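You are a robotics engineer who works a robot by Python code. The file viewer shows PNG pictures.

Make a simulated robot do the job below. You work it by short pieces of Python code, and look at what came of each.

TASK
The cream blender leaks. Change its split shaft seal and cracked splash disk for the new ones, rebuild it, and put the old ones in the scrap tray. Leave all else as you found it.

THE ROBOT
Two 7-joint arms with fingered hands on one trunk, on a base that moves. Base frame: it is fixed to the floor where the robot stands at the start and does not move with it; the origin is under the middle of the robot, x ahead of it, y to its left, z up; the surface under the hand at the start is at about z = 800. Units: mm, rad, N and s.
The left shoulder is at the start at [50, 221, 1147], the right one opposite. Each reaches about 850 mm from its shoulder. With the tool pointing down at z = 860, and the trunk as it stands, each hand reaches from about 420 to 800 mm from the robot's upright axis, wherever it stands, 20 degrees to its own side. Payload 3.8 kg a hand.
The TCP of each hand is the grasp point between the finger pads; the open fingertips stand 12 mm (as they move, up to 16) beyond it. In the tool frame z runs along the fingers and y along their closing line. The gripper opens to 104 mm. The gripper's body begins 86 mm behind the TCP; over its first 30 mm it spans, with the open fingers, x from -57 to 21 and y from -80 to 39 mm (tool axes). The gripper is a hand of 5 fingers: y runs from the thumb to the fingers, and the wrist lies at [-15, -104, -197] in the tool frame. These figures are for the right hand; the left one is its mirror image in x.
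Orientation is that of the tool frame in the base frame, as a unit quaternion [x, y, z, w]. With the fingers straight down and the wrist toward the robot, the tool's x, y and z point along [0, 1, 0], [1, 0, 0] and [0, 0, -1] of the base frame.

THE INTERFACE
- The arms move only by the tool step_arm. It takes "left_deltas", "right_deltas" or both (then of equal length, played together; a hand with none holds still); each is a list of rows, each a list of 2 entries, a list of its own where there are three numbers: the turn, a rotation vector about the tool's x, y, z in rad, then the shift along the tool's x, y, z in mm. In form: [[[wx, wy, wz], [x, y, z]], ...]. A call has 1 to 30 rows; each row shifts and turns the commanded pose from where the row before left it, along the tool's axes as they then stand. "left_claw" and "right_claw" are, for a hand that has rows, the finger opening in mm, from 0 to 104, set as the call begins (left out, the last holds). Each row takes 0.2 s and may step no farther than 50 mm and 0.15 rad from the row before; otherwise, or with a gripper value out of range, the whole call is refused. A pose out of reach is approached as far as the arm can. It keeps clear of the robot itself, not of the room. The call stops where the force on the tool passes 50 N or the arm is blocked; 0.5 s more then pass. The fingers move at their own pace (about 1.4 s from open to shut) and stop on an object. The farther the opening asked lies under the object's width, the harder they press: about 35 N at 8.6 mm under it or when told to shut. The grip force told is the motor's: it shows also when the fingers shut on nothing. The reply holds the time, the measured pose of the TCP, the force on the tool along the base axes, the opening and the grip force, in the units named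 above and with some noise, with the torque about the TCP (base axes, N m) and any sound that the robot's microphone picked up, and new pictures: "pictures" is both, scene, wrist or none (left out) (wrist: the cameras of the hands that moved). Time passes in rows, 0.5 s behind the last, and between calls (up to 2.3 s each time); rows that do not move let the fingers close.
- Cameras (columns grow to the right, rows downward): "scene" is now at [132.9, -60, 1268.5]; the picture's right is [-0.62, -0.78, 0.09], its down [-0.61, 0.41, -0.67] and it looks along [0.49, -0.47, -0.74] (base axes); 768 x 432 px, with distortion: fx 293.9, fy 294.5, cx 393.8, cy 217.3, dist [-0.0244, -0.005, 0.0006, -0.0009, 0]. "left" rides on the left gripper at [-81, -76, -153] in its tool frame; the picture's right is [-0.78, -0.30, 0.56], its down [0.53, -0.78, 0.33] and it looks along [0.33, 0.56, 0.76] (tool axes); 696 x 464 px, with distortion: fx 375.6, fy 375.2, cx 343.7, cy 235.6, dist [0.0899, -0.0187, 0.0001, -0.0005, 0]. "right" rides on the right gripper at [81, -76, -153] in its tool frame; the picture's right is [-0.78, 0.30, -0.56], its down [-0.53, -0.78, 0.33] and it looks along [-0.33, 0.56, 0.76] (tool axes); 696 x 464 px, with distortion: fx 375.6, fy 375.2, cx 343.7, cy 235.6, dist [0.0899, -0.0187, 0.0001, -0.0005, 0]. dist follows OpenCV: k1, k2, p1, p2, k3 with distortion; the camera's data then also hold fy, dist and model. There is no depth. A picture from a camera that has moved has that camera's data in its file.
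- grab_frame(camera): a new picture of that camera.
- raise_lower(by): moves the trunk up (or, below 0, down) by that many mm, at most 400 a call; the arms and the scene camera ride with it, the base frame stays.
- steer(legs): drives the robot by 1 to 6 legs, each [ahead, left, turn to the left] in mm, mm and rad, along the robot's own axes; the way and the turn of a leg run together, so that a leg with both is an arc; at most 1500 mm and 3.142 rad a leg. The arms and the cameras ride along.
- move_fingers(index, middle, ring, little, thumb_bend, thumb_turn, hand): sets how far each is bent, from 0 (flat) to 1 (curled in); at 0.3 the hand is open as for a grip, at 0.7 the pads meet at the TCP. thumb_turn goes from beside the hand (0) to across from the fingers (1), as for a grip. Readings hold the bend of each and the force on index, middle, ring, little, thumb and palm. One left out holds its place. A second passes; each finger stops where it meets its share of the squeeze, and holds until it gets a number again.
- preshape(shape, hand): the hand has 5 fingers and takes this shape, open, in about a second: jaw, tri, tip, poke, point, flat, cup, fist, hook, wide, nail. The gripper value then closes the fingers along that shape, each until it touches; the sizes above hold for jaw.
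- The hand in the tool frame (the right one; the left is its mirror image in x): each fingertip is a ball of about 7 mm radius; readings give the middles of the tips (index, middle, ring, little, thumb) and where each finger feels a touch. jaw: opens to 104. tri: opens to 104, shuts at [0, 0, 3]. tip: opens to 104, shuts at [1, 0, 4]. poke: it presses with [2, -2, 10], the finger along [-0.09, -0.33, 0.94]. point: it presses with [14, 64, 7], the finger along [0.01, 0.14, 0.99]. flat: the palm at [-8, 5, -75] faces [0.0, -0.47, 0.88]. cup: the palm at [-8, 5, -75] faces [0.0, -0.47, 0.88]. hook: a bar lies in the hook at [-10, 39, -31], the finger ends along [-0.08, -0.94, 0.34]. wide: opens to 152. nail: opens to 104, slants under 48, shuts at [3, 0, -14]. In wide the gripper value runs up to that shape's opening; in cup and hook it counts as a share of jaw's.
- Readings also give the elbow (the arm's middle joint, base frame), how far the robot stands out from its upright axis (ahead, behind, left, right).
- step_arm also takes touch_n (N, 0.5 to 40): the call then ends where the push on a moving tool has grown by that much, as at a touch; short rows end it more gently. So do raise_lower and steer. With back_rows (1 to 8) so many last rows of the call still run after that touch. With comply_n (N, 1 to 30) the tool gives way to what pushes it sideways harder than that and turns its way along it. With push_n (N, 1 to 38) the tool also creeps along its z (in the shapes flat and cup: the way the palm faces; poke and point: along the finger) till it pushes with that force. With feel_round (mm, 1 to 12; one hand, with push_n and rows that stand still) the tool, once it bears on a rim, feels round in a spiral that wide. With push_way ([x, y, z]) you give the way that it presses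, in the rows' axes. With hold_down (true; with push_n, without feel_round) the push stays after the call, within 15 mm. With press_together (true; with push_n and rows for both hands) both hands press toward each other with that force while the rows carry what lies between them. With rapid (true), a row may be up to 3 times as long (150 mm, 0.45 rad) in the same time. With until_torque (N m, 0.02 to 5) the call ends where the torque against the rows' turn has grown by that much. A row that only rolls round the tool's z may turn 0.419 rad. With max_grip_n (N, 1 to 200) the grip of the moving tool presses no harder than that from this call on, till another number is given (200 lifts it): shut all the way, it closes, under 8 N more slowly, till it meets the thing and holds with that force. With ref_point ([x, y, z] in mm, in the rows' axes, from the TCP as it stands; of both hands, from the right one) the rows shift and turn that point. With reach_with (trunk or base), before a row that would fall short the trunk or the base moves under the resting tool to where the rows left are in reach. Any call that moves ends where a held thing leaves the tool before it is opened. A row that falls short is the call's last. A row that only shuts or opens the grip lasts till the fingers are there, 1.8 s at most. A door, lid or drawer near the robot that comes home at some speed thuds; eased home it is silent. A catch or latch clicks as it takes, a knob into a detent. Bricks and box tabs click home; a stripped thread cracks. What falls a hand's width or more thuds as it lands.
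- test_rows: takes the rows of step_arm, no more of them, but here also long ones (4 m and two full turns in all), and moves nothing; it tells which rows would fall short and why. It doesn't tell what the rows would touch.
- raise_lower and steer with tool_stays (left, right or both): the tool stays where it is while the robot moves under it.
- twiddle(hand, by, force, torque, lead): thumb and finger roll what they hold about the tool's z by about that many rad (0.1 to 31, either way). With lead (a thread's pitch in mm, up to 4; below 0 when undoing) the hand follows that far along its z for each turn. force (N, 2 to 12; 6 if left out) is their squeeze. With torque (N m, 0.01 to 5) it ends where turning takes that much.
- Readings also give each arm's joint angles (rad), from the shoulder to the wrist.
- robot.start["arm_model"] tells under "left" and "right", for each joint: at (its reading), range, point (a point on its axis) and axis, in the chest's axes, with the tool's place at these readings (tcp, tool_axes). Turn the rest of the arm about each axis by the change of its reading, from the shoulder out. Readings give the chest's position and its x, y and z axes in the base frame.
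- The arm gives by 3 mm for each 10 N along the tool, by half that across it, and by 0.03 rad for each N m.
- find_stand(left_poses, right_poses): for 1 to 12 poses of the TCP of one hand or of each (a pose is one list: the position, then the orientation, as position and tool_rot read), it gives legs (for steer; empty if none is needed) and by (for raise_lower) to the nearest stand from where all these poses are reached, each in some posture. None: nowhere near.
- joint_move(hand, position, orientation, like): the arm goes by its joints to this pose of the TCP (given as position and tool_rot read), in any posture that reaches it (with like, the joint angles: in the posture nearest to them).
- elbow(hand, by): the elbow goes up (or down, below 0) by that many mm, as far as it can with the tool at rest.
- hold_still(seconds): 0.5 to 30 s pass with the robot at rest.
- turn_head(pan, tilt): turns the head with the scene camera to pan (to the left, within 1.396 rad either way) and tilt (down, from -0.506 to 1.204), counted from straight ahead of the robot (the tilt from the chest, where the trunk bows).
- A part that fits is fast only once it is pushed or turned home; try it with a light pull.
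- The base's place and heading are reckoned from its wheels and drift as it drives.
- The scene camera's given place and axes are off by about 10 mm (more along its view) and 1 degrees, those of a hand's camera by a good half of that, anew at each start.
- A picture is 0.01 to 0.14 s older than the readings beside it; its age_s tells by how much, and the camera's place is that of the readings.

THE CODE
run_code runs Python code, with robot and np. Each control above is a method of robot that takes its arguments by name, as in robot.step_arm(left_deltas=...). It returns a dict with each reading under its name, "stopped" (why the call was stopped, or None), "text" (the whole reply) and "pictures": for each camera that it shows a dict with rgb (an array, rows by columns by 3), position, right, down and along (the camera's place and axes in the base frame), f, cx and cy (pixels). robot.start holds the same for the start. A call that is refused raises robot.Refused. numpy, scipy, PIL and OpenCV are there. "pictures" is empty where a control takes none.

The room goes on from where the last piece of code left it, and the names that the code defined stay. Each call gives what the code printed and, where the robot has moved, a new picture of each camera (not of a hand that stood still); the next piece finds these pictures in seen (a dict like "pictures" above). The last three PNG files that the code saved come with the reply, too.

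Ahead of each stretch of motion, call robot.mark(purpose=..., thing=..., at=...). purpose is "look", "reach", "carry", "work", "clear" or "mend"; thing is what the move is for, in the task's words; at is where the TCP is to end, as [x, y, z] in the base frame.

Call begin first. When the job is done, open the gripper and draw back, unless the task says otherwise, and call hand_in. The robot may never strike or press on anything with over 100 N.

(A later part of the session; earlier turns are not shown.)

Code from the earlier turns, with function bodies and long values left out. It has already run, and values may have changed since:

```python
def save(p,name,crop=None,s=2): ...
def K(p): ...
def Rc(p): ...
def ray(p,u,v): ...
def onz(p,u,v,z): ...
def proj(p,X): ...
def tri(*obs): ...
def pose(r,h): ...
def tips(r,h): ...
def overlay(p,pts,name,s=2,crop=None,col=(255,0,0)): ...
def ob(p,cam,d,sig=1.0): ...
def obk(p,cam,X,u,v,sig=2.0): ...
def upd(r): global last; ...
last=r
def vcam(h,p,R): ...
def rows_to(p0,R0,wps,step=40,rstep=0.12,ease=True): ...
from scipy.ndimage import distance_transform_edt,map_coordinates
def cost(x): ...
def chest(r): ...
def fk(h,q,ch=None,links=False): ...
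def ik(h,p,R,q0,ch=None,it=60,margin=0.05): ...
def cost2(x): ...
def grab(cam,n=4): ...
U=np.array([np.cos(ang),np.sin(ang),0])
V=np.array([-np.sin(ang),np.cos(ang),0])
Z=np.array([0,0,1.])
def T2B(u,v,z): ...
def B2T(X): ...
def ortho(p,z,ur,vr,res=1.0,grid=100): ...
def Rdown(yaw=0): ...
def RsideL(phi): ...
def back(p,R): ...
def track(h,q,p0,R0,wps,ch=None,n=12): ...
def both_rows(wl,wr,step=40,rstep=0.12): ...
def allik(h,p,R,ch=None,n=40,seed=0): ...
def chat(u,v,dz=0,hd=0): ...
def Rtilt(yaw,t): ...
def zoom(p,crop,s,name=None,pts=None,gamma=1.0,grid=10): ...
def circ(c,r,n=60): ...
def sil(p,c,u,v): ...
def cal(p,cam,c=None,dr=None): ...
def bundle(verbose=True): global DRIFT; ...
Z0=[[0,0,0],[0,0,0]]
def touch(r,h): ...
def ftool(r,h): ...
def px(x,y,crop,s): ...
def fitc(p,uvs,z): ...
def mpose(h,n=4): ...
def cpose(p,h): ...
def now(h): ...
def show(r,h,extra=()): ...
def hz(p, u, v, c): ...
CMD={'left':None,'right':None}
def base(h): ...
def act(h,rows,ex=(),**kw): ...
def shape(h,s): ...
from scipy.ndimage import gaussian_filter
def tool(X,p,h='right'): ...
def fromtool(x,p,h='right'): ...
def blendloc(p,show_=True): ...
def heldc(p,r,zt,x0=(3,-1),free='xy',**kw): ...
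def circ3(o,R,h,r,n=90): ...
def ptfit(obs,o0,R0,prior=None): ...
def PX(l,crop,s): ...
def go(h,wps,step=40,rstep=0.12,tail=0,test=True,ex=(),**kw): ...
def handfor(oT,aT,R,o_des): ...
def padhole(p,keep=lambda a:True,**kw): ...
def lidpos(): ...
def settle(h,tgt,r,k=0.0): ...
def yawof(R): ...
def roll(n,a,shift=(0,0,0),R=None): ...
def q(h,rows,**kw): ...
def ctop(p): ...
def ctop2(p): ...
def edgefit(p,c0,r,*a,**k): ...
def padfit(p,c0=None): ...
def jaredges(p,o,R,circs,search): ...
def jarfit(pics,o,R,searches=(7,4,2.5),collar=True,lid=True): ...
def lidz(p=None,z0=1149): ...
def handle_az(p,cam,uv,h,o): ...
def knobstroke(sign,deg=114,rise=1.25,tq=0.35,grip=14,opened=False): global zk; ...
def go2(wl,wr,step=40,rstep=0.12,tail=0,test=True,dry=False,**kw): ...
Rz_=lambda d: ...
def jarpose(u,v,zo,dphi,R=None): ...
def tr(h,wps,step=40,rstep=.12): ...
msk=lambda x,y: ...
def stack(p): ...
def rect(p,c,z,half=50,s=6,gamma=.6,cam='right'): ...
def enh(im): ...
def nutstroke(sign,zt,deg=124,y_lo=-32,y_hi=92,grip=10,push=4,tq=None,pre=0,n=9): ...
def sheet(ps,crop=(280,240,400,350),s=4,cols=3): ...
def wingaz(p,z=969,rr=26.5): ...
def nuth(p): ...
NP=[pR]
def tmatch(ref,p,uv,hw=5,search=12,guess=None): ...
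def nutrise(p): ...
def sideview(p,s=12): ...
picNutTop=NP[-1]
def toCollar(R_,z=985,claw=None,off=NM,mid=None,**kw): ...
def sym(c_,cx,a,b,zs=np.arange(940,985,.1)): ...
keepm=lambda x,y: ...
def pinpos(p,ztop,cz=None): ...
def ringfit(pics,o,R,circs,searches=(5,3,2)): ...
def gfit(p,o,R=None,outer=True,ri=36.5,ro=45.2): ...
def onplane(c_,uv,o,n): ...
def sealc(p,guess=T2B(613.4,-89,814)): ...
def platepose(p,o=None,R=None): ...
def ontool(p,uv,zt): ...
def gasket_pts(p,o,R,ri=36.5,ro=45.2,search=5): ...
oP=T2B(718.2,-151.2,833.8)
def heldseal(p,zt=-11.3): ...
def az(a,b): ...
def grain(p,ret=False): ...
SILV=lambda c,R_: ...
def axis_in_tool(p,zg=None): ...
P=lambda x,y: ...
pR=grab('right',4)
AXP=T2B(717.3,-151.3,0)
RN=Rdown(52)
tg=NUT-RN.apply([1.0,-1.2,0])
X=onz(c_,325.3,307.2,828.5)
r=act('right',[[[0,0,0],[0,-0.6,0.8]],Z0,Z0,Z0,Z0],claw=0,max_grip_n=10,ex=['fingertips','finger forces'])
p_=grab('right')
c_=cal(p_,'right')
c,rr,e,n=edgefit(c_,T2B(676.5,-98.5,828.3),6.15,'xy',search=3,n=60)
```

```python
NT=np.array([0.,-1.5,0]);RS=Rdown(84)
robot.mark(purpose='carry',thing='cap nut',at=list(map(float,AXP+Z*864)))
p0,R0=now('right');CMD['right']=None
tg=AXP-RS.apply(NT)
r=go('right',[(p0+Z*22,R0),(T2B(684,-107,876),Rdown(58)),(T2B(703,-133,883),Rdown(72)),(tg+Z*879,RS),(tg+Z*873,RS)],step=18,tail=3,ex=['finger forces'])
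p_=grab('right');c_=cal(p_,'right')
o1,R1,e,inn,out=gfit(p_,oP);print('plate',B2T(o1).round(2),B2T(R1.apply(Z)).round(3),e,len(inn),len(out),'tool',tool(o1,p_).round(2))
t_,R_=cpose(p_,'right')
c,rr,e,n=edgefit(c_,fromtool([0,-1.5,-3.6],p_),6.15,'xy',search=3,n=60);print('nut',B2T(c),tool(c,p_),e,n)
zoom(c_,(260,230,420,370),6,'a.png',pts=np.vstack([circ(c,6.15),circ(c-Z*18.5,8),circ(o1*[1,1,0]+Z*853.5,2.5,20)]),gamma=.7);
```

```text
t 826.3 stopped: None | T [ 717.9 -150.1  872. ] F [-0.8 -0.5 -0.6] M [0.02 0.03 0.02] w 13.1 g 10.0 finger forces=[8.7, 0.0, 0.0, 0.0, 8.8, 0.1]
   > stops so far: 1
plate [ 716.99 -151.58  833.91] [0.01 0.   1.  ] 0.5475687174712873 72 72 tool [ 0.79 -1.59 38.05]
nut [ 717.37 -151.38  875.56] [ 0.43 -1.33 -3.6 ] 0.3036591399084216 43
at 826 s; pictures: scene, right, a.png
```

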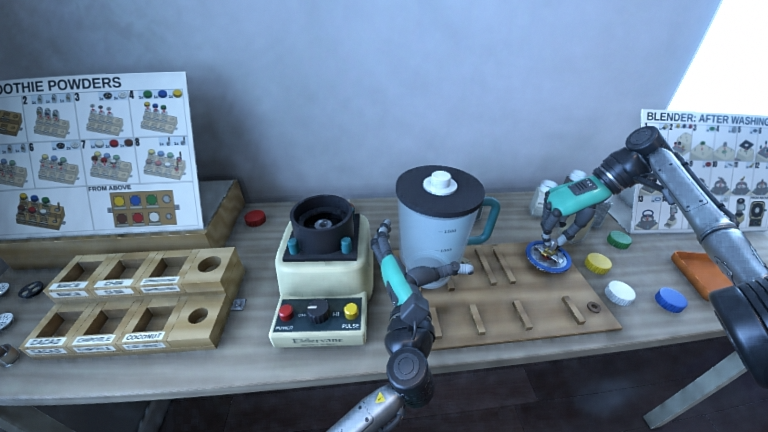

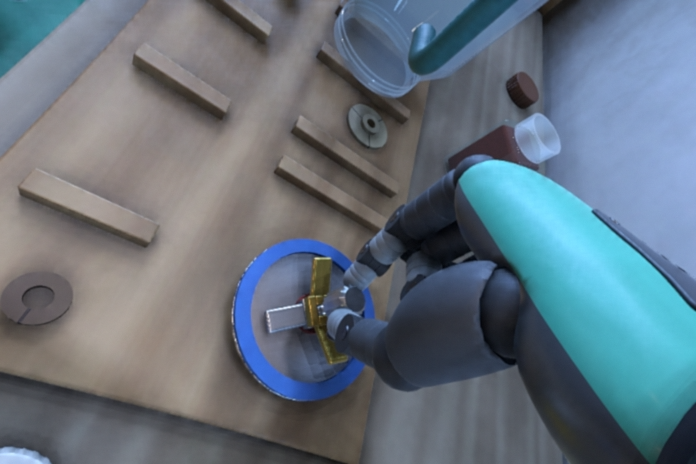

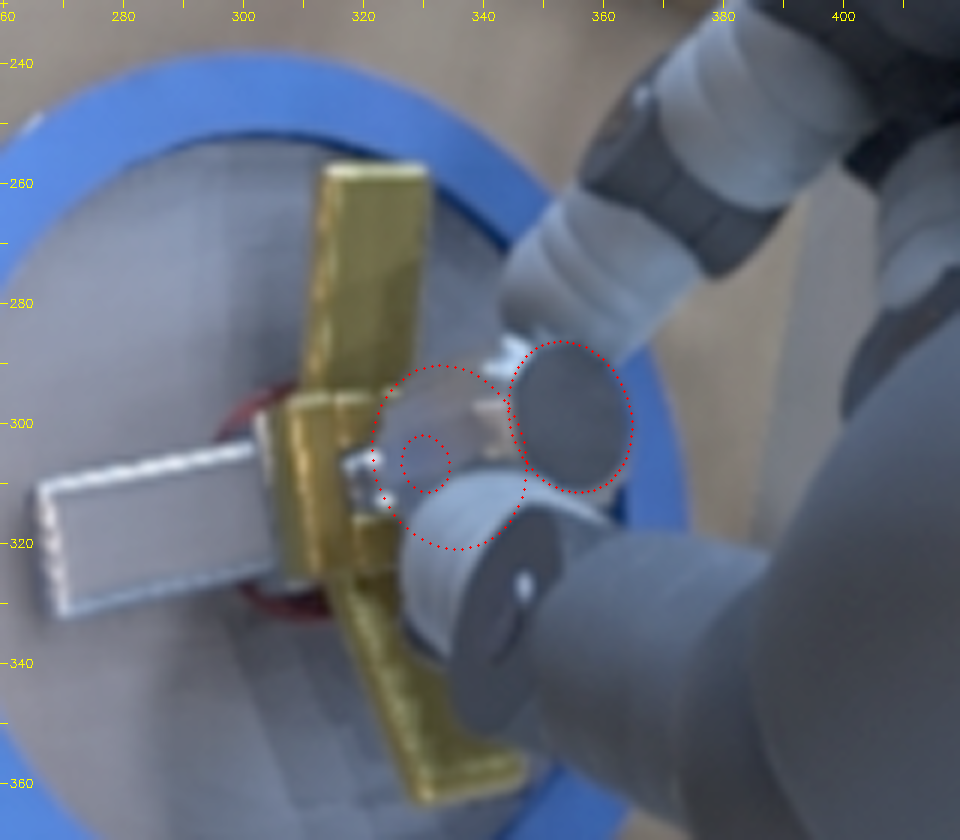

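```python
def plate(p):
    c_=cal(p,'right');o1,R1,e,inn,out=gfit(p,oP)
    return o1,tool(o1,p).round(1),B2T(R1.apply(Z)).round(3)[:2],round(e,2),len(inn)
def nuttop(p,zt=-3.6,xy=(0.4,-1.4)):
    c_=cal(p,'right');c,rr,e,n=edgefit(c_,fromtool([xy[0],xy[1],zt],p),6.15,'xy',search=4,n=60);return c,tool(c,p).round(1),round(e,2),n
r=act('right',[[[0,0,0],[0.2,-0.2,2.]]]+[[[0,0,0],[0,0,1.5]]]*7,touch_n=2)
p_=grab('right');print(plate(p_)[1:],nuttop(p_)[1:]);picNutOn=p_
sheet([p_],crop=(260,230,420,370),s=6,cols=1)
```

```text
t 828.1 stopped: stopped in row 7 (right hand): the force on the tool changed by as much as was asked; the commanded pose now lies on the row's line, as far along as the tool got | T [ 717.4 -151.2  866.8] F [ 1.1  0.4 -0.7] M [0.02 0.02 0.01] w 12.6 g 10.1 
   > stops so far: 1
(array([-0.1, -0.4, 32.8]), array([0.01, 0.  ]), np.float64(0.57), 73) (array([ 0.6, -1.3, -3.6]), 0.42, 33)
at 828 s; pictures: scene, right, a.png
```

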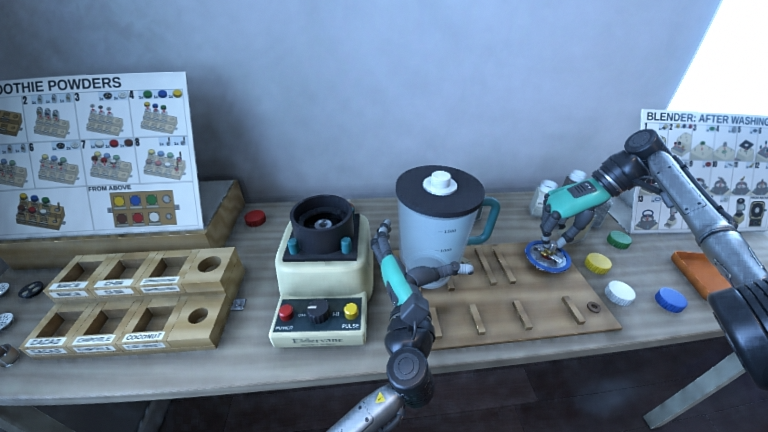

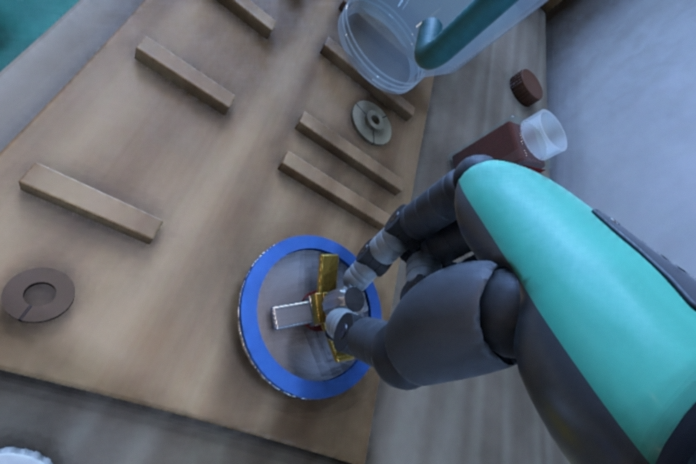

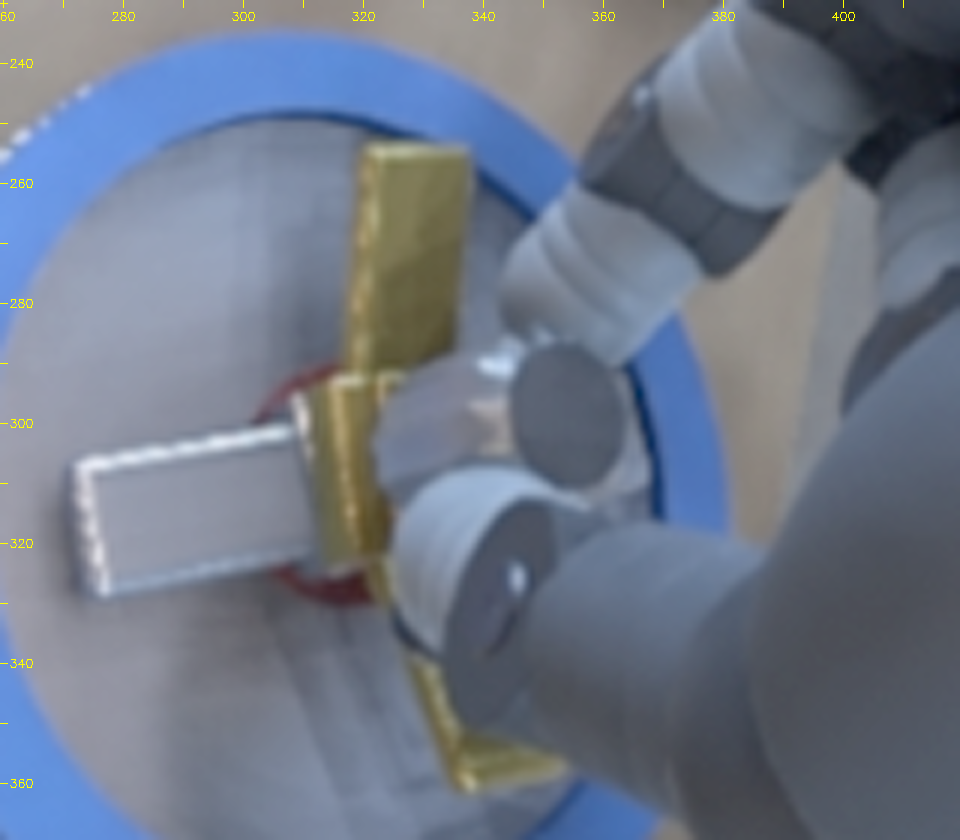

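```python
def wingP(p,o=None):
    c=plate(p)[0] if o is None else o;c_=cal(p,'right');a=np.radians(np.arange(0,360,1.));sc=[]
    im=gaussian_filter(p['rgb'].astype(float),(1,1,0));yel=(im[...,0]+im[...,1])/2-im[...,2]
    for t in a:
        X=np.array([c*[1,1,0]+(np.cos(t)*U+np.sin(t)*V)*r_+Z*(c[2]+11+(r_-8)*.45) for r_ in (16,19,22,25)]);uv=proj(c_,X)
        sc.append(map_coordinates(yel,[uv[:,1],uv[:,0]],order=1).mean())
    sc=np.array(sc);j=gaussian_filter(sc,5,mode='wrap').argmax();w=np.clip(np.roll(sc,180-j)[140:221]-(sc[j]+np.median(sc))/2,0,None)>0
    return round((j+(np.arange(-40,41)[w]).mean())%180,1)
print(wingP(picNutOn),wingP(pR))
print(plate(picNutTop)[1:] if False else '')
robot.mark(purpose='work',thing='cap nut',at=list(map(float,AXP+Z*860)))
r=act('right',[Z0]+[[[0,0,np.radians(116)/9],[0,0,0]]]*9,push_n=3,until_torque=0.12,ref_point=[0.3,-0.3,0])
p_=grab('right');print(yawof(now('right')[1]),plate(p_)[1:],nuttop(p_)[1:],wingP(p_));NP2=[picNutOn,p_]
sheet(NP2,crop=(260,230,420,370),s=4,cols=2)
```

```text
120.5 128.5

t 830.6 stopped: None | T [ 716.9 -149.7  865.3] F [-0.4  0.6  2.1] M [0.04 0.01 0.04] w 12.6 g 10.4 
   > stops so far: 1
-31.913982331251137 (array([ 0. , -0.5, 32. ]), array([-0.01, -0.  ]), np.float64(0.63), 71) (array([ 0.4, -0.8, -3.6]), 0.48, 27) 111.5
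at 831 s; pictures: scene, right, a.png
```

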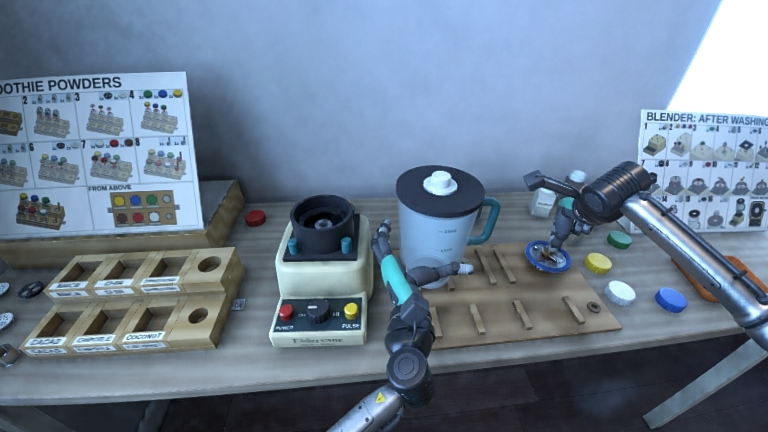

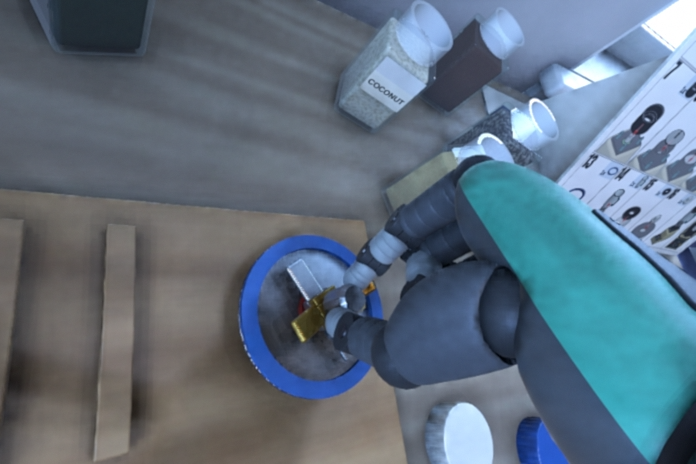

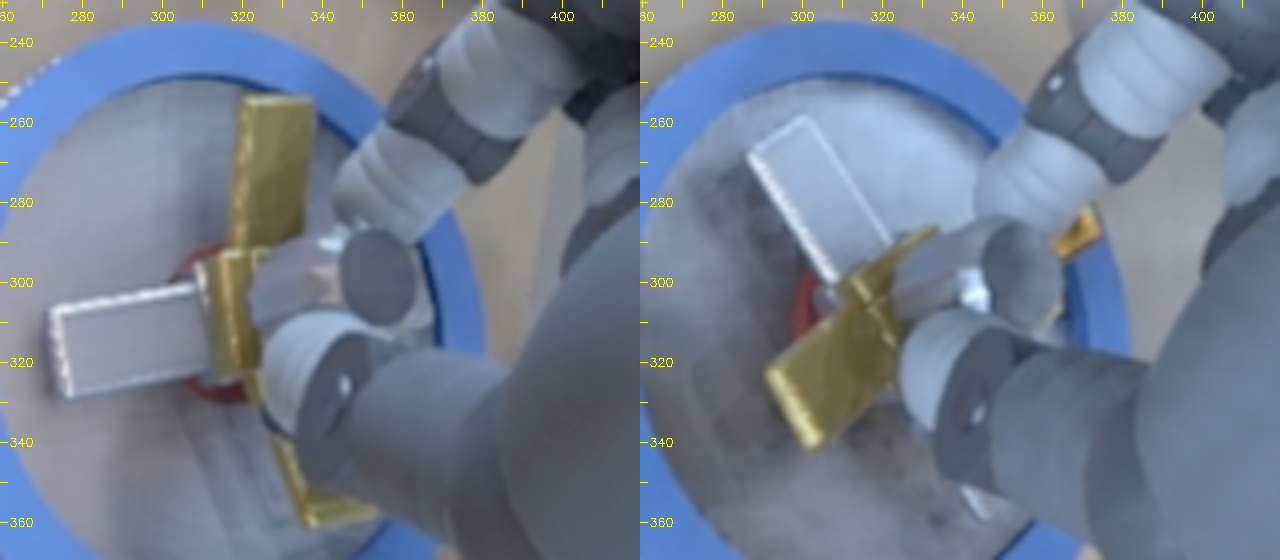

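```python
r=q('right',[Z0,Z0],claw=21)
p,R=now('right');a=np.radians(yawof(R)-27)
r=q('right',roll(4,a/4)+[Z0],claw=21)
p_=grab('right');print(B2T(now('right')[0]),yawof(now('right')[1]),plate(p_)[1:],nuttop(p_)[1:],wingP(p_));NP2.append(p_)
sheet(NP2[-2:],crop=(260,230,420,370),s=4,cols=2)
```

```text
[ 716.82 -149.84  863.45] 27.146982077202903 (array([ 0. , -0.2, 30.1]), array([0.01, 0.01]), np.float64(0.48), 70) (array([-1.1,  0.2, -3.6]), 0.38, 30) 130.0
at 834 s; pictures: scene, right, a.png
```

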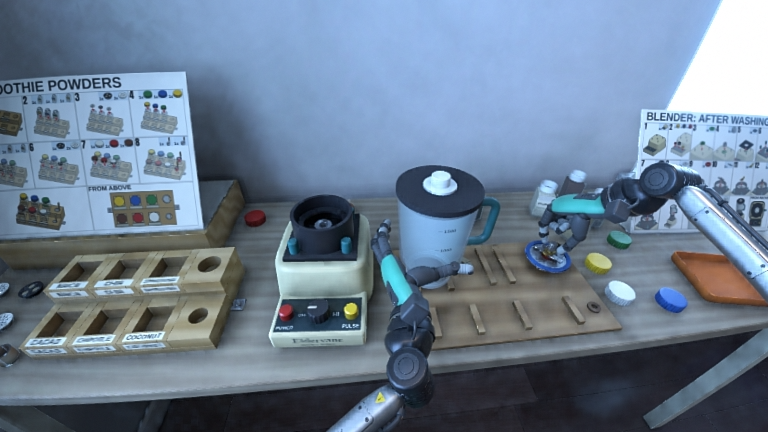

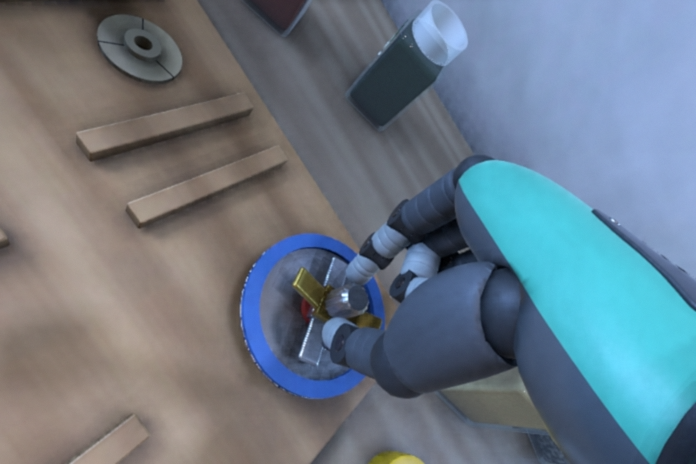

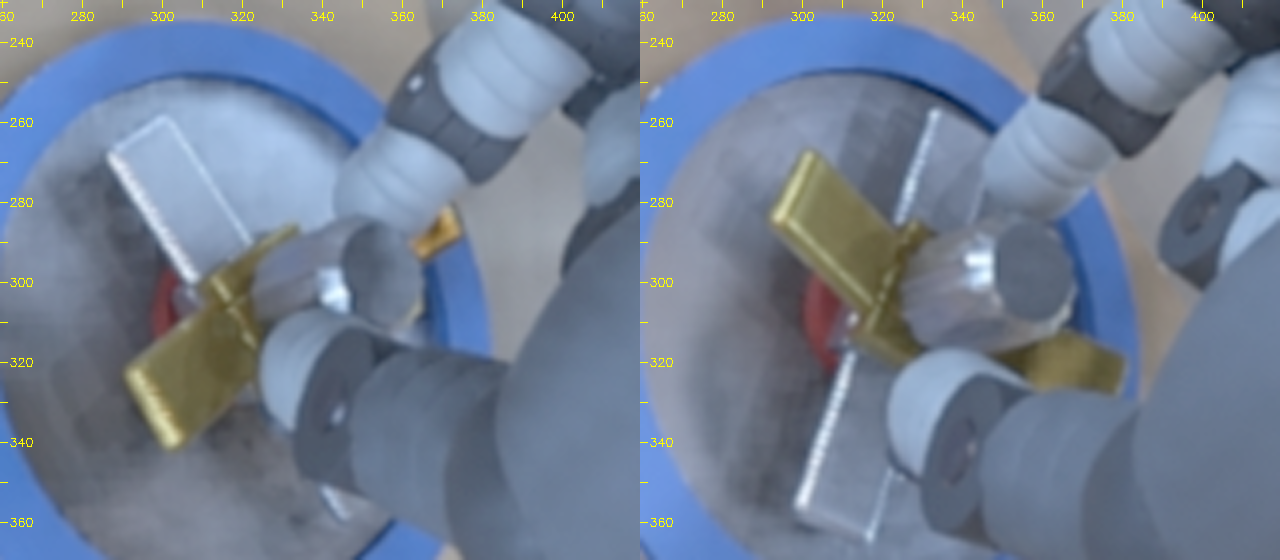

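```python
def nuth(p,h0=35,o=None):
    o=plate(p)[0] if o is None else o;c_=cal(p,'right');best=None
    for h in (h0-2,h0,h0+2):
        c,rr,e,n=edgefit(c_,o+Z*h,6.15,'xy',search=3,n=60)
        if best is None or n>best[1]: best=(c,n)
    uv=proj(c_,best[0]);a,d=ray(c_,*uv)
    # closest point of the axis to the ray
    A=np.c_[d,-Z];s=np.linalg.lstsq(A,o-a,rcond=None)[0]
    return round(s[1],2),round(float(np.linalg.norm(A@s-(o-a))),2),best[1],uv.round(1)
print(nuth(NP2[-1]),nuth(picNutOn))
r=upd(robot.twiddle(hand='right',by=6.3,force=6,lead=1.15));CMD['right']=None;show(r,'right')
p_=grab('right');print(yawof(now('right')[1]),plate(p_)[1:],nuth(p_),wingP(p_));NP2.append(p_)
sheet(NP2[-2:],crop=(260,230,420,370),s=4,cols=2)
```

```text
(np.float64(34.87), 0.37, 37, array([357.9, 297.6])) (np.float64(34.71), 0.09, 42, array([354.2, 298.7]))
t 854.4 stopped: None | T [ 716.1 -150.8  862.7] F [-0.3 -0.9 -0.9] M [-0.01 -0.    0.03] w 18.5 g 0.1 
   > stops so far: 1
   > fingers rolled: 6.336
   > strokes: 9
27.083557765246383 (array([ 0.5, -0.7, 28.7]), array([0.  , 0.01]), np.float64(0.44), 74) (np.float64(34.73), 0.15, 38, array([358.1, 297.4])) 102.5
at 854 s; pictures: scene, a.png
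```

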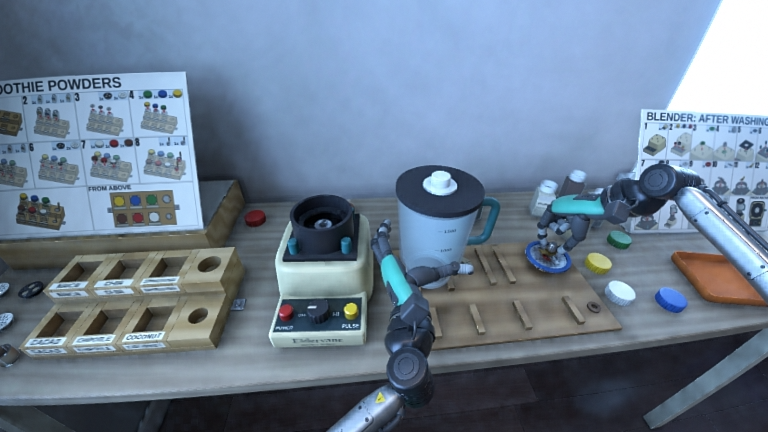

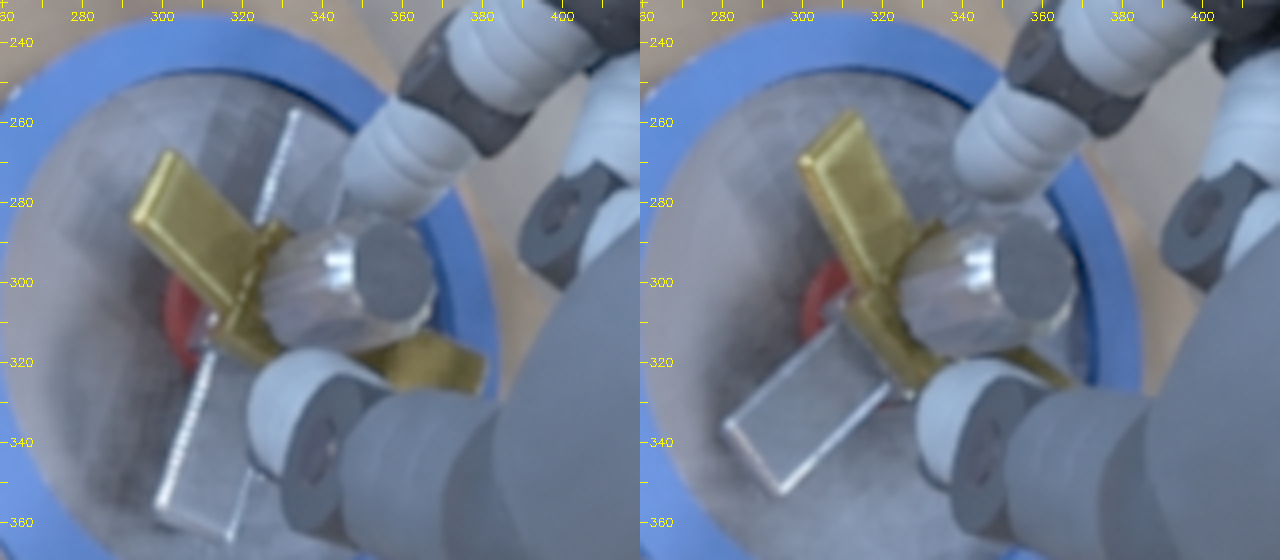

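```python
PAX=plate(NP2[-1])[0]*[1,1,0];print(B2T(PAX))
def pstroke(zt,y_hi=62,deg=98,grip=10,push=4,tq=0.1,n=None,op=21):
    r=q('right',[Z0,Z0],claw=op) if last['right_gripper_width']<op-5 else last
    if r['stopped'] and last['right_gripper_width']<op-5: print('open',r['stopped']);return None
    p,R=now('right');a=np.radians(yawof(R)-y_hi);m=max(2,int(np.ceil(abs(a)/.36)))
    d=(PAX+Z*zt-(p+R.apply([0.3,-.7,0])))*[.5,.5,1]
    r=q('right',roll(m,a/m,d,R)+[Z0],claw=op)
    if r['stopped']: print('return',r['stopped']);return None
    p1,R1=now('right');pic1=grab('right',3);pl=plate(pic1);s1=(pl[1],nuth(pic1,hN[-1],pl[0])[:3],wingP(pic1,pl[0]));hN.append(s1[1][0]);NP2.append(pic1)
    n=n or int(np.ceil(deg/14));kw={} if tq is None else dict(until_torque=tq)
    r=q('right',[Z0,Z0,Z0]+[[[0,0,np.radians(deg)/n],[0,0,0]]]*n,claw=0,max_grip_n=grip,push_n=push,**kw)
    p2,R2=now('right');pic=grab('right',3);NP3.append(pic)
    print('t',r['time_s'],'start',B2T(p1).round(1),s1,'| end',B2T(p2).round(1),plate(pic)[1],'turned',round(yawof(R2)-yawof(R1)),'F',B2T(r['right_wrist_force']).round(1),'Mz',r['right_torque'][2],'w',r['right_gripper_width'],r['stopped'],[l for l in r['text'].split('\n') if 'sound' in l or 'click' in l])
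    return r
hN=[34.7];NP3=[]
for i in range(3):
    r=pstroke(865.0-.3*i,y_hi=66,deg=102)
    if r is None or r['stopped']: break
sheet(NP2[-3:]+NP3[-3:],crop=(260,230,420,370),s=3,cols=3)
```

```text
[ 715.26 -150.8     0.  ]
t 859.1 start [ 717.6 -149.6  865.1] (array([-0., -1., 32.]), (np.float64(34.52), 0.18, 40), np.float64(101.0)) | end [ 717.  -151.6  861.6] [-0.3 -1.5 29.1] turned -102 F [-2.1  0.3  3.4] Mz 0.01 w 10.7 None []
t 866.5 start [ 713.9 -152.5  863.7] (array([-1.8,  0.6, 30.7]), (np.float64(34.31), 0.28, 42), np.float64(99.5)) | end [ 715.1 -150.9  861.6] [-1.1 -0.4 28.4] turned -102 F [4.2 2.1 3.9] Mz 0.0 w 10.9 None []
t 874.7 start [ 714.3 -152.1  861.2] (array([-1.5,  0.4, 27.4]), (np.float64(34.09), 0.11, 42), np.float64(100.0)) | end [ 715.5 -150.4  858.2] [-1.   0.5 25.5] turned -102 F [2.6 3.  5.1] Mz 0.02 w 15.3 None []
at 875 s; pictures: scene, right, a.png
```

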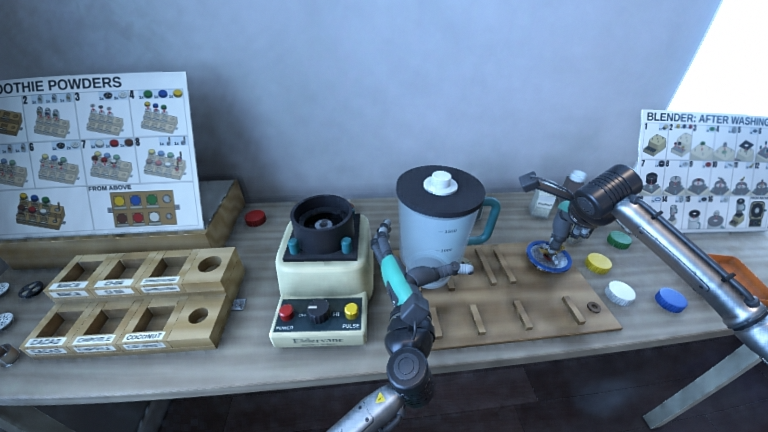

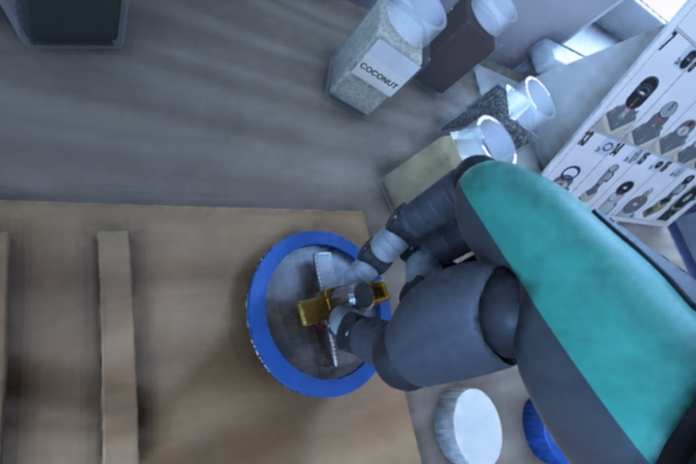

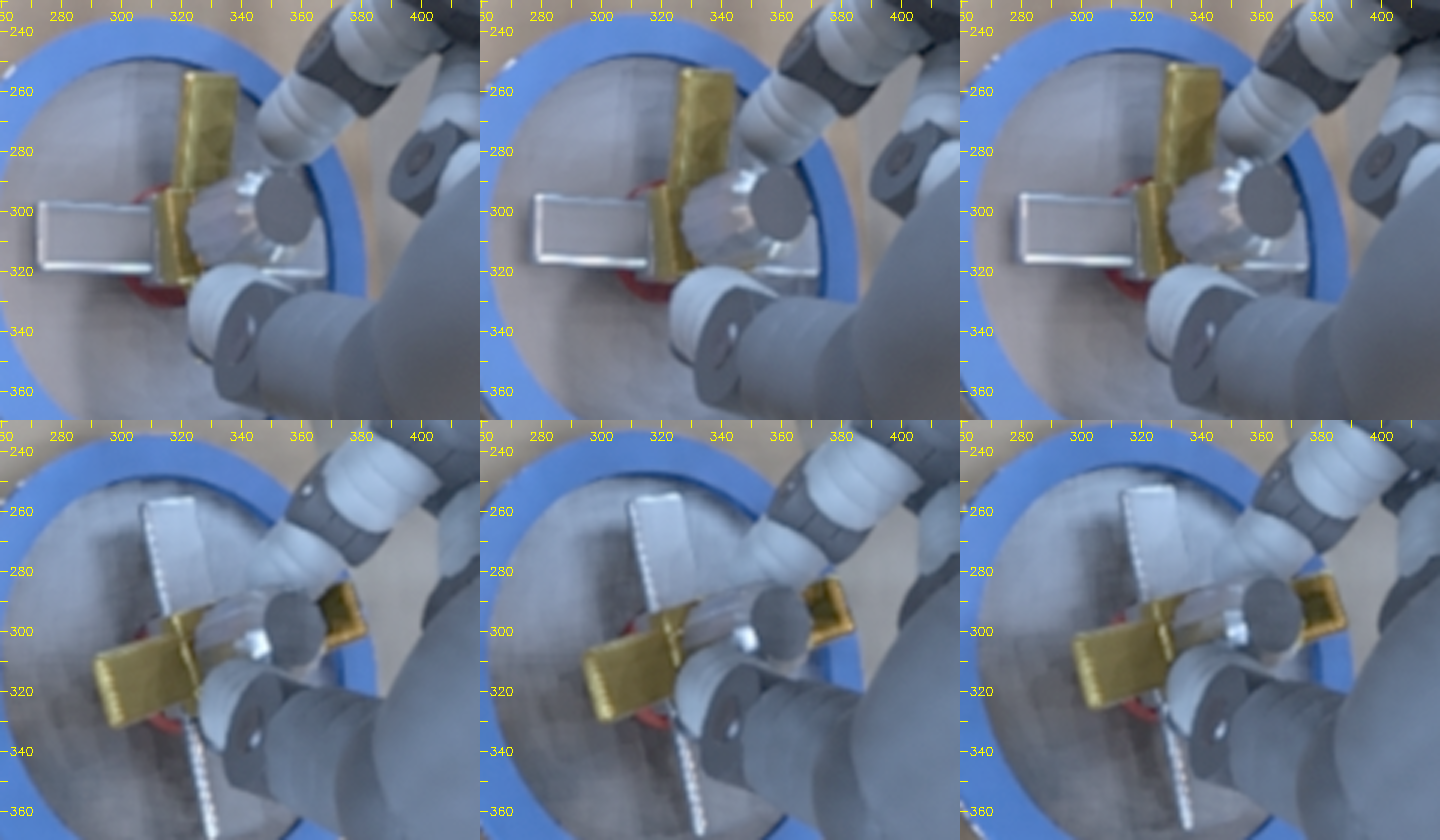

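```python
def plateG(p,o):
    o1,R1,e,inn,out=gfit(p,o);o1,R1,e,inn,out=gfit(p,o1,R1);return o1,tool(o1,p).round(1),B2T(R1.apply(Z)).round(3)[:2],round(e,2),len(inn)
for k,h0 in (('pStack0',30),('pA',30),('pB',31),('picNutTop',35)):
    p_=globals()[k];pl=plateG(p_,T2B(733.2,304.5,950));print(k,B2T(pl[0]).round(1),pl[1:],nuth(p_,h0,pl[0]))
for i,p_ in enumerate(NP):
    try:
        pl=plateG(p_,T2B(733.2,304.5,950));print(i,round(yawof(cpose(p_,'right')[1])),B2T(pl[0]).round(1),nuth(p_,31+i*.25,pl[0]))
    except Exception as e: print(i,e)
for p_ in NP3: print(nuth(p_,34))
```

```text
pStack0 [732.5 304.6 947.8] (array([-0.8,  2.7, 60.5]), array([0.01, 0.01]), np.float64(1.54), 68) (np.float64(29.58), 0.05, 34, array([323.5, 305.1]))
pA [734.7 306.2 946. ] (array([-1.4,  0.9, 29.2]), array([-0.04,  0.01]), np.float64(1.75), 49) (np.float64(31.15), 0.37, 43, array([356.7, 296.8]))
pB [735.1 304.8 951.7] (array([-1.8,  0.3, 28.1]), array([0.01, 0.  ]), np.float64(1.65), 62) (np.float64(30.62), 0.47, 43, array([357.3, 297.9]))
picNutTop [735.8 306.2 944. ] (array([-2.6,  0.6, 36.8]), array([-0.03, -0.03]), np.float64(1.85), 46) (np.float64(34.99), 0.73, 33, array([354., 299.]))
0 93 [734.7 307.2 943.3] (np.float64(31.51), 0.96, 38, array([353. , 298.9]))
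1 93 [734.6 305.6 944.5] (np.float64(31.47), 0.17, 44, array([355.6, 293.2]))
2 93 [737.5 305.8 944.1] (np.float64(32.2), 0.21, 44, array([359.1, 299.2]))
3 93 [736.1 306.3 943.6] (np.float64(32.23), 0.34, 45, array([355.4, 299.1]))
4 93 [735.9 307.3 943. ] (np.float64(33.82), 0.42, 39, array([355.9, 298.7]))
5 93 [735.4 306.4 944.1] (np.float64(33.3), 0.33, 45, array([354.9, 299. ]))
6 93 [733.6 306.2 944.8] (np.float64(34.88), 0.13, 41, array([355.8, 300.9]))
7 93 [736.5 306.2 943.3] (np.float64(34.79), 0.62, 43, array([355.4, 299.8]))
8 93 [736.3 307.5 944.3] (np.float64(33.93), 0.28, 37, array([358.6, 300.6]))
9 93 [736.9 306.4 942.6] (np.float64(35.44), 0.21, 45, array([356.3, 303. ]))
10 93 [735.4 306.3 943.1] (np.float64(35.44), 0.07, 40, array([355. , 300.1]))
11 93 [734.5 306.7 943.8] (np.float64(35.32), 0.23, 39, array([355.3, 300.6]))
12 93 [735.7 306.4 943.3] (np.float64(35.7), 0.22, 34, array([352.9, 303.1]))
13 94 [735.8 304.9 944.9] (np.float64(34.58), 0.05, 40, array([355.6, 299.5]))
14 93 [734.9 305.3 944.1] (np.float64(36.24), 0.24, 36, array([357.3, 293.3]))
15 95 [733.5 305.4 945.1] (np.float64(35.3), 0.06, 30, array([355.2, 297.6]))
16 96 [735.8 306.2 944. ] (np.float64(34.99), 0.73, 33, array([354., 299.]))
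(np.float64(34.59), 0.25, 42, array([357.9, 298.8]))
(np.float64(34.19), 0.11, 35, array([360.1, 297.2]))
(np.float64(34.07), 0.28, 45, array([364. , 294.3]))
at 875 s; pictures: none, as the robot has not moved
```

```python
PAX=T2B(716.9,-150.9,0)
def pstroke(y_hi=71,deg=108,grip=10,push=4,tq=0.1,n=None,op=20,below=3.8):
    p,R=now('right');pl0=plate(grab('right',2))
    zt=833.3+hN[-1]-.3-below
    a=np.radians(yawof(R)-y_hi);m=max(2,int(np.ceil(abs(a)/.38)))
    d=(PAX+Z*(zt+1.5)-(p+R.apply([0.3,-.7,0])))*[.5,.5,1]
    r=q('right',[Z0]+roll(m,a/m,d,R),claw=op)
    if r['stopped']: print('return',r['stopped']);return None
    p1,R1=now('right');pic1=grab('right',3);pl=plate(pic1);s1=(pl[1],nuth(pic1,hN[-1],pl[0])[:3],wingP(pic1,pl[0]));hN.append(s1[1][0] if abs(s1[1][0]-hN[-1])<1.2 else hN[-1]-.3);NP2.append(pic1)
    corr=np.clip(np.array([pl[1][0]-0.2,pl[1][1]+.7,0])*.7,-2,2);corr[2]=np.clip((p1[2]-zt)*.8,-3,3)
    n=n or int(np.ceil(deg/16));kw={} if tq is None else dict(until_torque=tq)
    r=q('right',[[[0,0,0],list(map(float,corr))],Z0,Z0]+[[[0,0,np.radians(deg)/n],[0,0,0]]]*n,claw=0,max_grip_n=grip,push_n=push,**kw)
    p2,R2=now('right');pic=grab('right',3);NP3.append(pic)
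    print('t',r['time_s'],'start',B2T(p1).round(1),round(zt,1),s1,'| end',B2T(p2).round(1),plate(pic)[1],'turned',round(yawof(R2)-yawof(R1)),'F',B2T(r['right_wrist_force']).round(1),'Mz',r['right_torque'][2],'w',r['right_gripper_width'],r['stopped'],[l for l in r['text'].split('\n') if 'sound' in l or 'click' in l])
    return r
for i in range(3):
    r=pstroke()
    if r is None or r['stopped']: break
sheet(NP2[-3:]+NP3[-3:],crop=(260,230,420,370),s=3,cols=3)
```

```text
t 880.0 start [ 716.5 -152.1  860.9] 863.3 (array([-0.6,  0.6, 28.5]), (np.float64(33.79), 0.28, 45), np.float64(102.5)) | end [ 716.4 -150.7  859.3] [-0.2 -0.5 25.6] turned -108 F [2.1 1.4 4.3] Mz 0.03 w 14.8 None []
t 884.3 start [ 717.1 -151.8  861.7] 863.0 (array([ 0.5, -0.5, 27.7]), (np.float64(33.59), 0.25, 43), np.float64(100.0)) | end [ 716.4 -152.2  859.3] [ 0.  -1.2 26.4] turned -108 F [-0.7  0.8  4. ] Mz 0.04 w 11.4 None []
t 889.5 start [ 717.6 -152.5  861.8] 862.8 (array([-1.2,  0.1, 28.8]), (np.float64(33.54), 0.15, 42), np.float64(101.5)) | end [ 718.8 -151.7  859.5] [-1.4 -1.5 26.5] turned -108 F [ 1.1 -0.5  3.9] Mz 0.02 w 11.2 None []
at 890 s; pictures: scene, right, a.png
```

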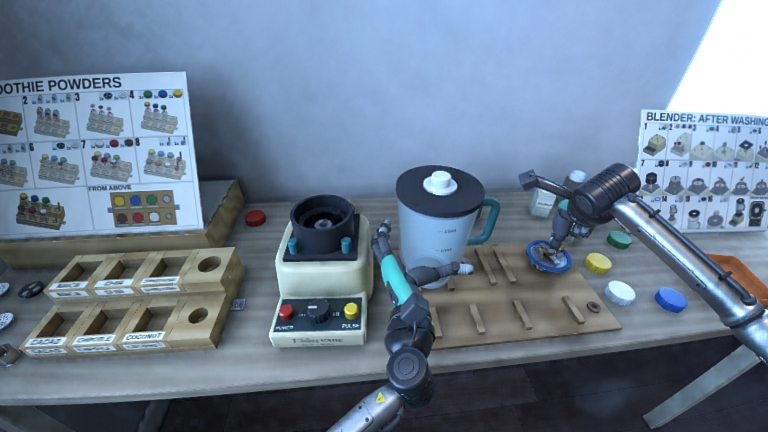

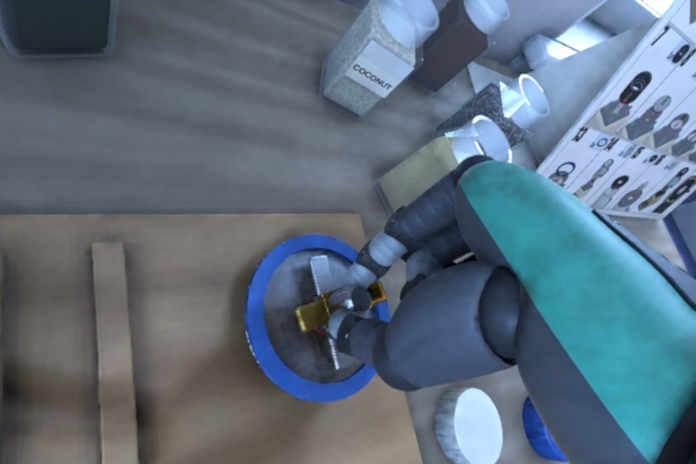

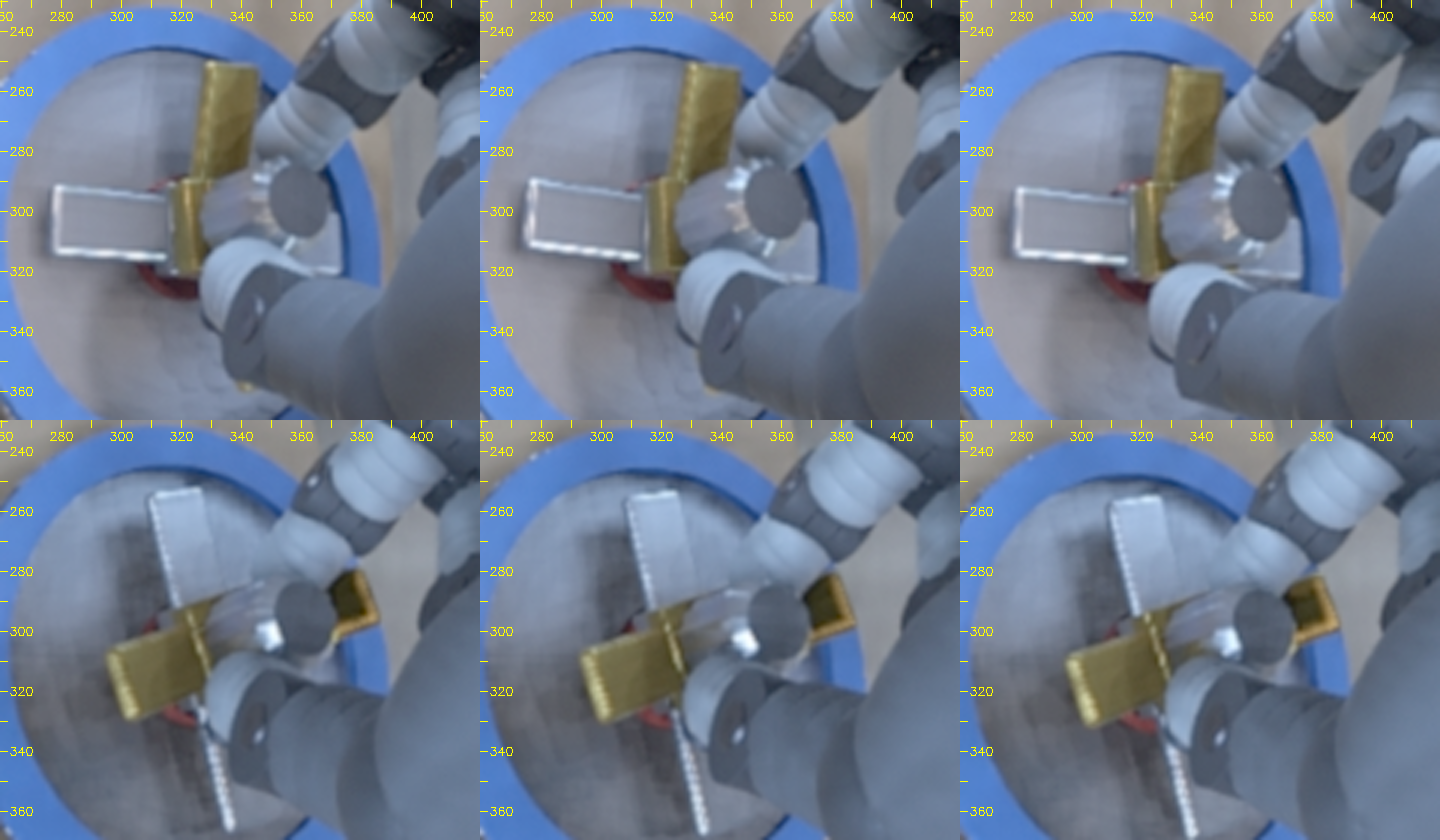

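```python
def pstroke(y_hi=71,deg=108,grip=10,push=3.5,tq=0.1,n=None,op=22,below=3.8):
    r=q('right',[Z0,Z0],claw=op);w0=r['right_gripper_width'];t0=r['time_s']
    p,R=now('right')
    zt=833.3+hN[-1]-.3-below
    a=np.radians(yawof(R)-y_hi);m=max(2,int(np.ceil(abs(a)/.38)))
    d=(PAX+Z*(zt+.7)-(p+R.apply([0.3,-.7,0])))*[.5,.5,1]
    r=q('right',roll(m,a/m,d,R),claw=op);w1=r['right_gripper_width']
    if r['stopped']: print('return',r['stopped']);return None
    p1,R1=now('right');pic1=grab('right',3);pl=plate(pic1);s1=(pl[1],[float(x) for x in nuth(pic1,hN[-1],pl[0])[:3]],float(wingP(pic1,pl[0])));hN.append(s1[1][0] if abs(s1[1][0]-hN[-1])<1.2 else hN[-1]-.3);NP2.append(pic1)
    corr=np.clip(np.array([pl[1][0]-0.2,pl[1][1]+.7,0])*.7,-2,2);corr[2]=np.clip((p1[2]-zt)*.8,-3,3)
    n=n or int(np.ceil(deg/16));kw={} if tq is None else dict(until_torque=tq)
    r=q('right',[[[0,0,0],list(map(float,corr))],Z0,Z0]+[[[0,0,np.radians(deg)/n],[0,0,0]]]*n,claw=0,max_grip_n=grip,push_n=push,**kw)
    p2,R2=now('right');pic=grab('right',3);NP3.append(pic)
    print('t',t0,r['time_s'],'w',w0,w1,'start',B2T(p1).round(1),round(zt,1),s1,'| end',B2T(p2).round(1),plate(pic)[1],'turned',round(yawof(R2)-yawof(R1)),'F',B2T(r['right_wrist_force']).round(1),'Mz',r['right_torque'][2],'w',r['right_gripper_width'],r['stopped'],[l for l in r['text'].split('\n') if 'sound' in l or 'click' in l])
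    return r
for i in range(3):
    r=pstroke()
    if r is None or r['stopped']: break
sheet(NP2[-3:]+NP3[-3:],crop=(260,230,420,370),s=3,cols=3)
```

```text
t 891.9 897.6 w 20.7 21.2 start [ 718.7 -152.6  862.3] 862.7 (array([-0.3, -0.4, 29.4]), [33.32, 0.35, 39.0], 98.5) | end [ 718.  -153.7  860. ] [-0.1 -2.  27.1] turned -108 F [-1.  -0.5  3.5] Mz 0.03 w 9.7 None []
t 900.0 904.4 w 20.3 20.3 start [ 718.6 -153.1  861. ] 862.5 (array([-0.7,  1. , 28.4]), [33.22, 0.32, 39.0], 100.5) | end [ 720.4 -152.1  859.3] [-2.5 -2.2 26.4] turned -108 F [2.  1.9 1.7] Mz 0.02 w 10.8 None []
t 906.1 910.9 w 21.6 21.6 start [ 718.3 -150.9  864.1] 862.4 (array([ 0.4, -1.9, 30.4]), [32.71, 0.38, 42.0], 100.0) | end [ 719.8 -152.2  860.4] [ 0.2 -2.2 26.9] turned -108 F [-0.8 -0.5  2. ] Mz -0.01 w 11.1 None []
at 911 s; pictures: scene, a.png
```

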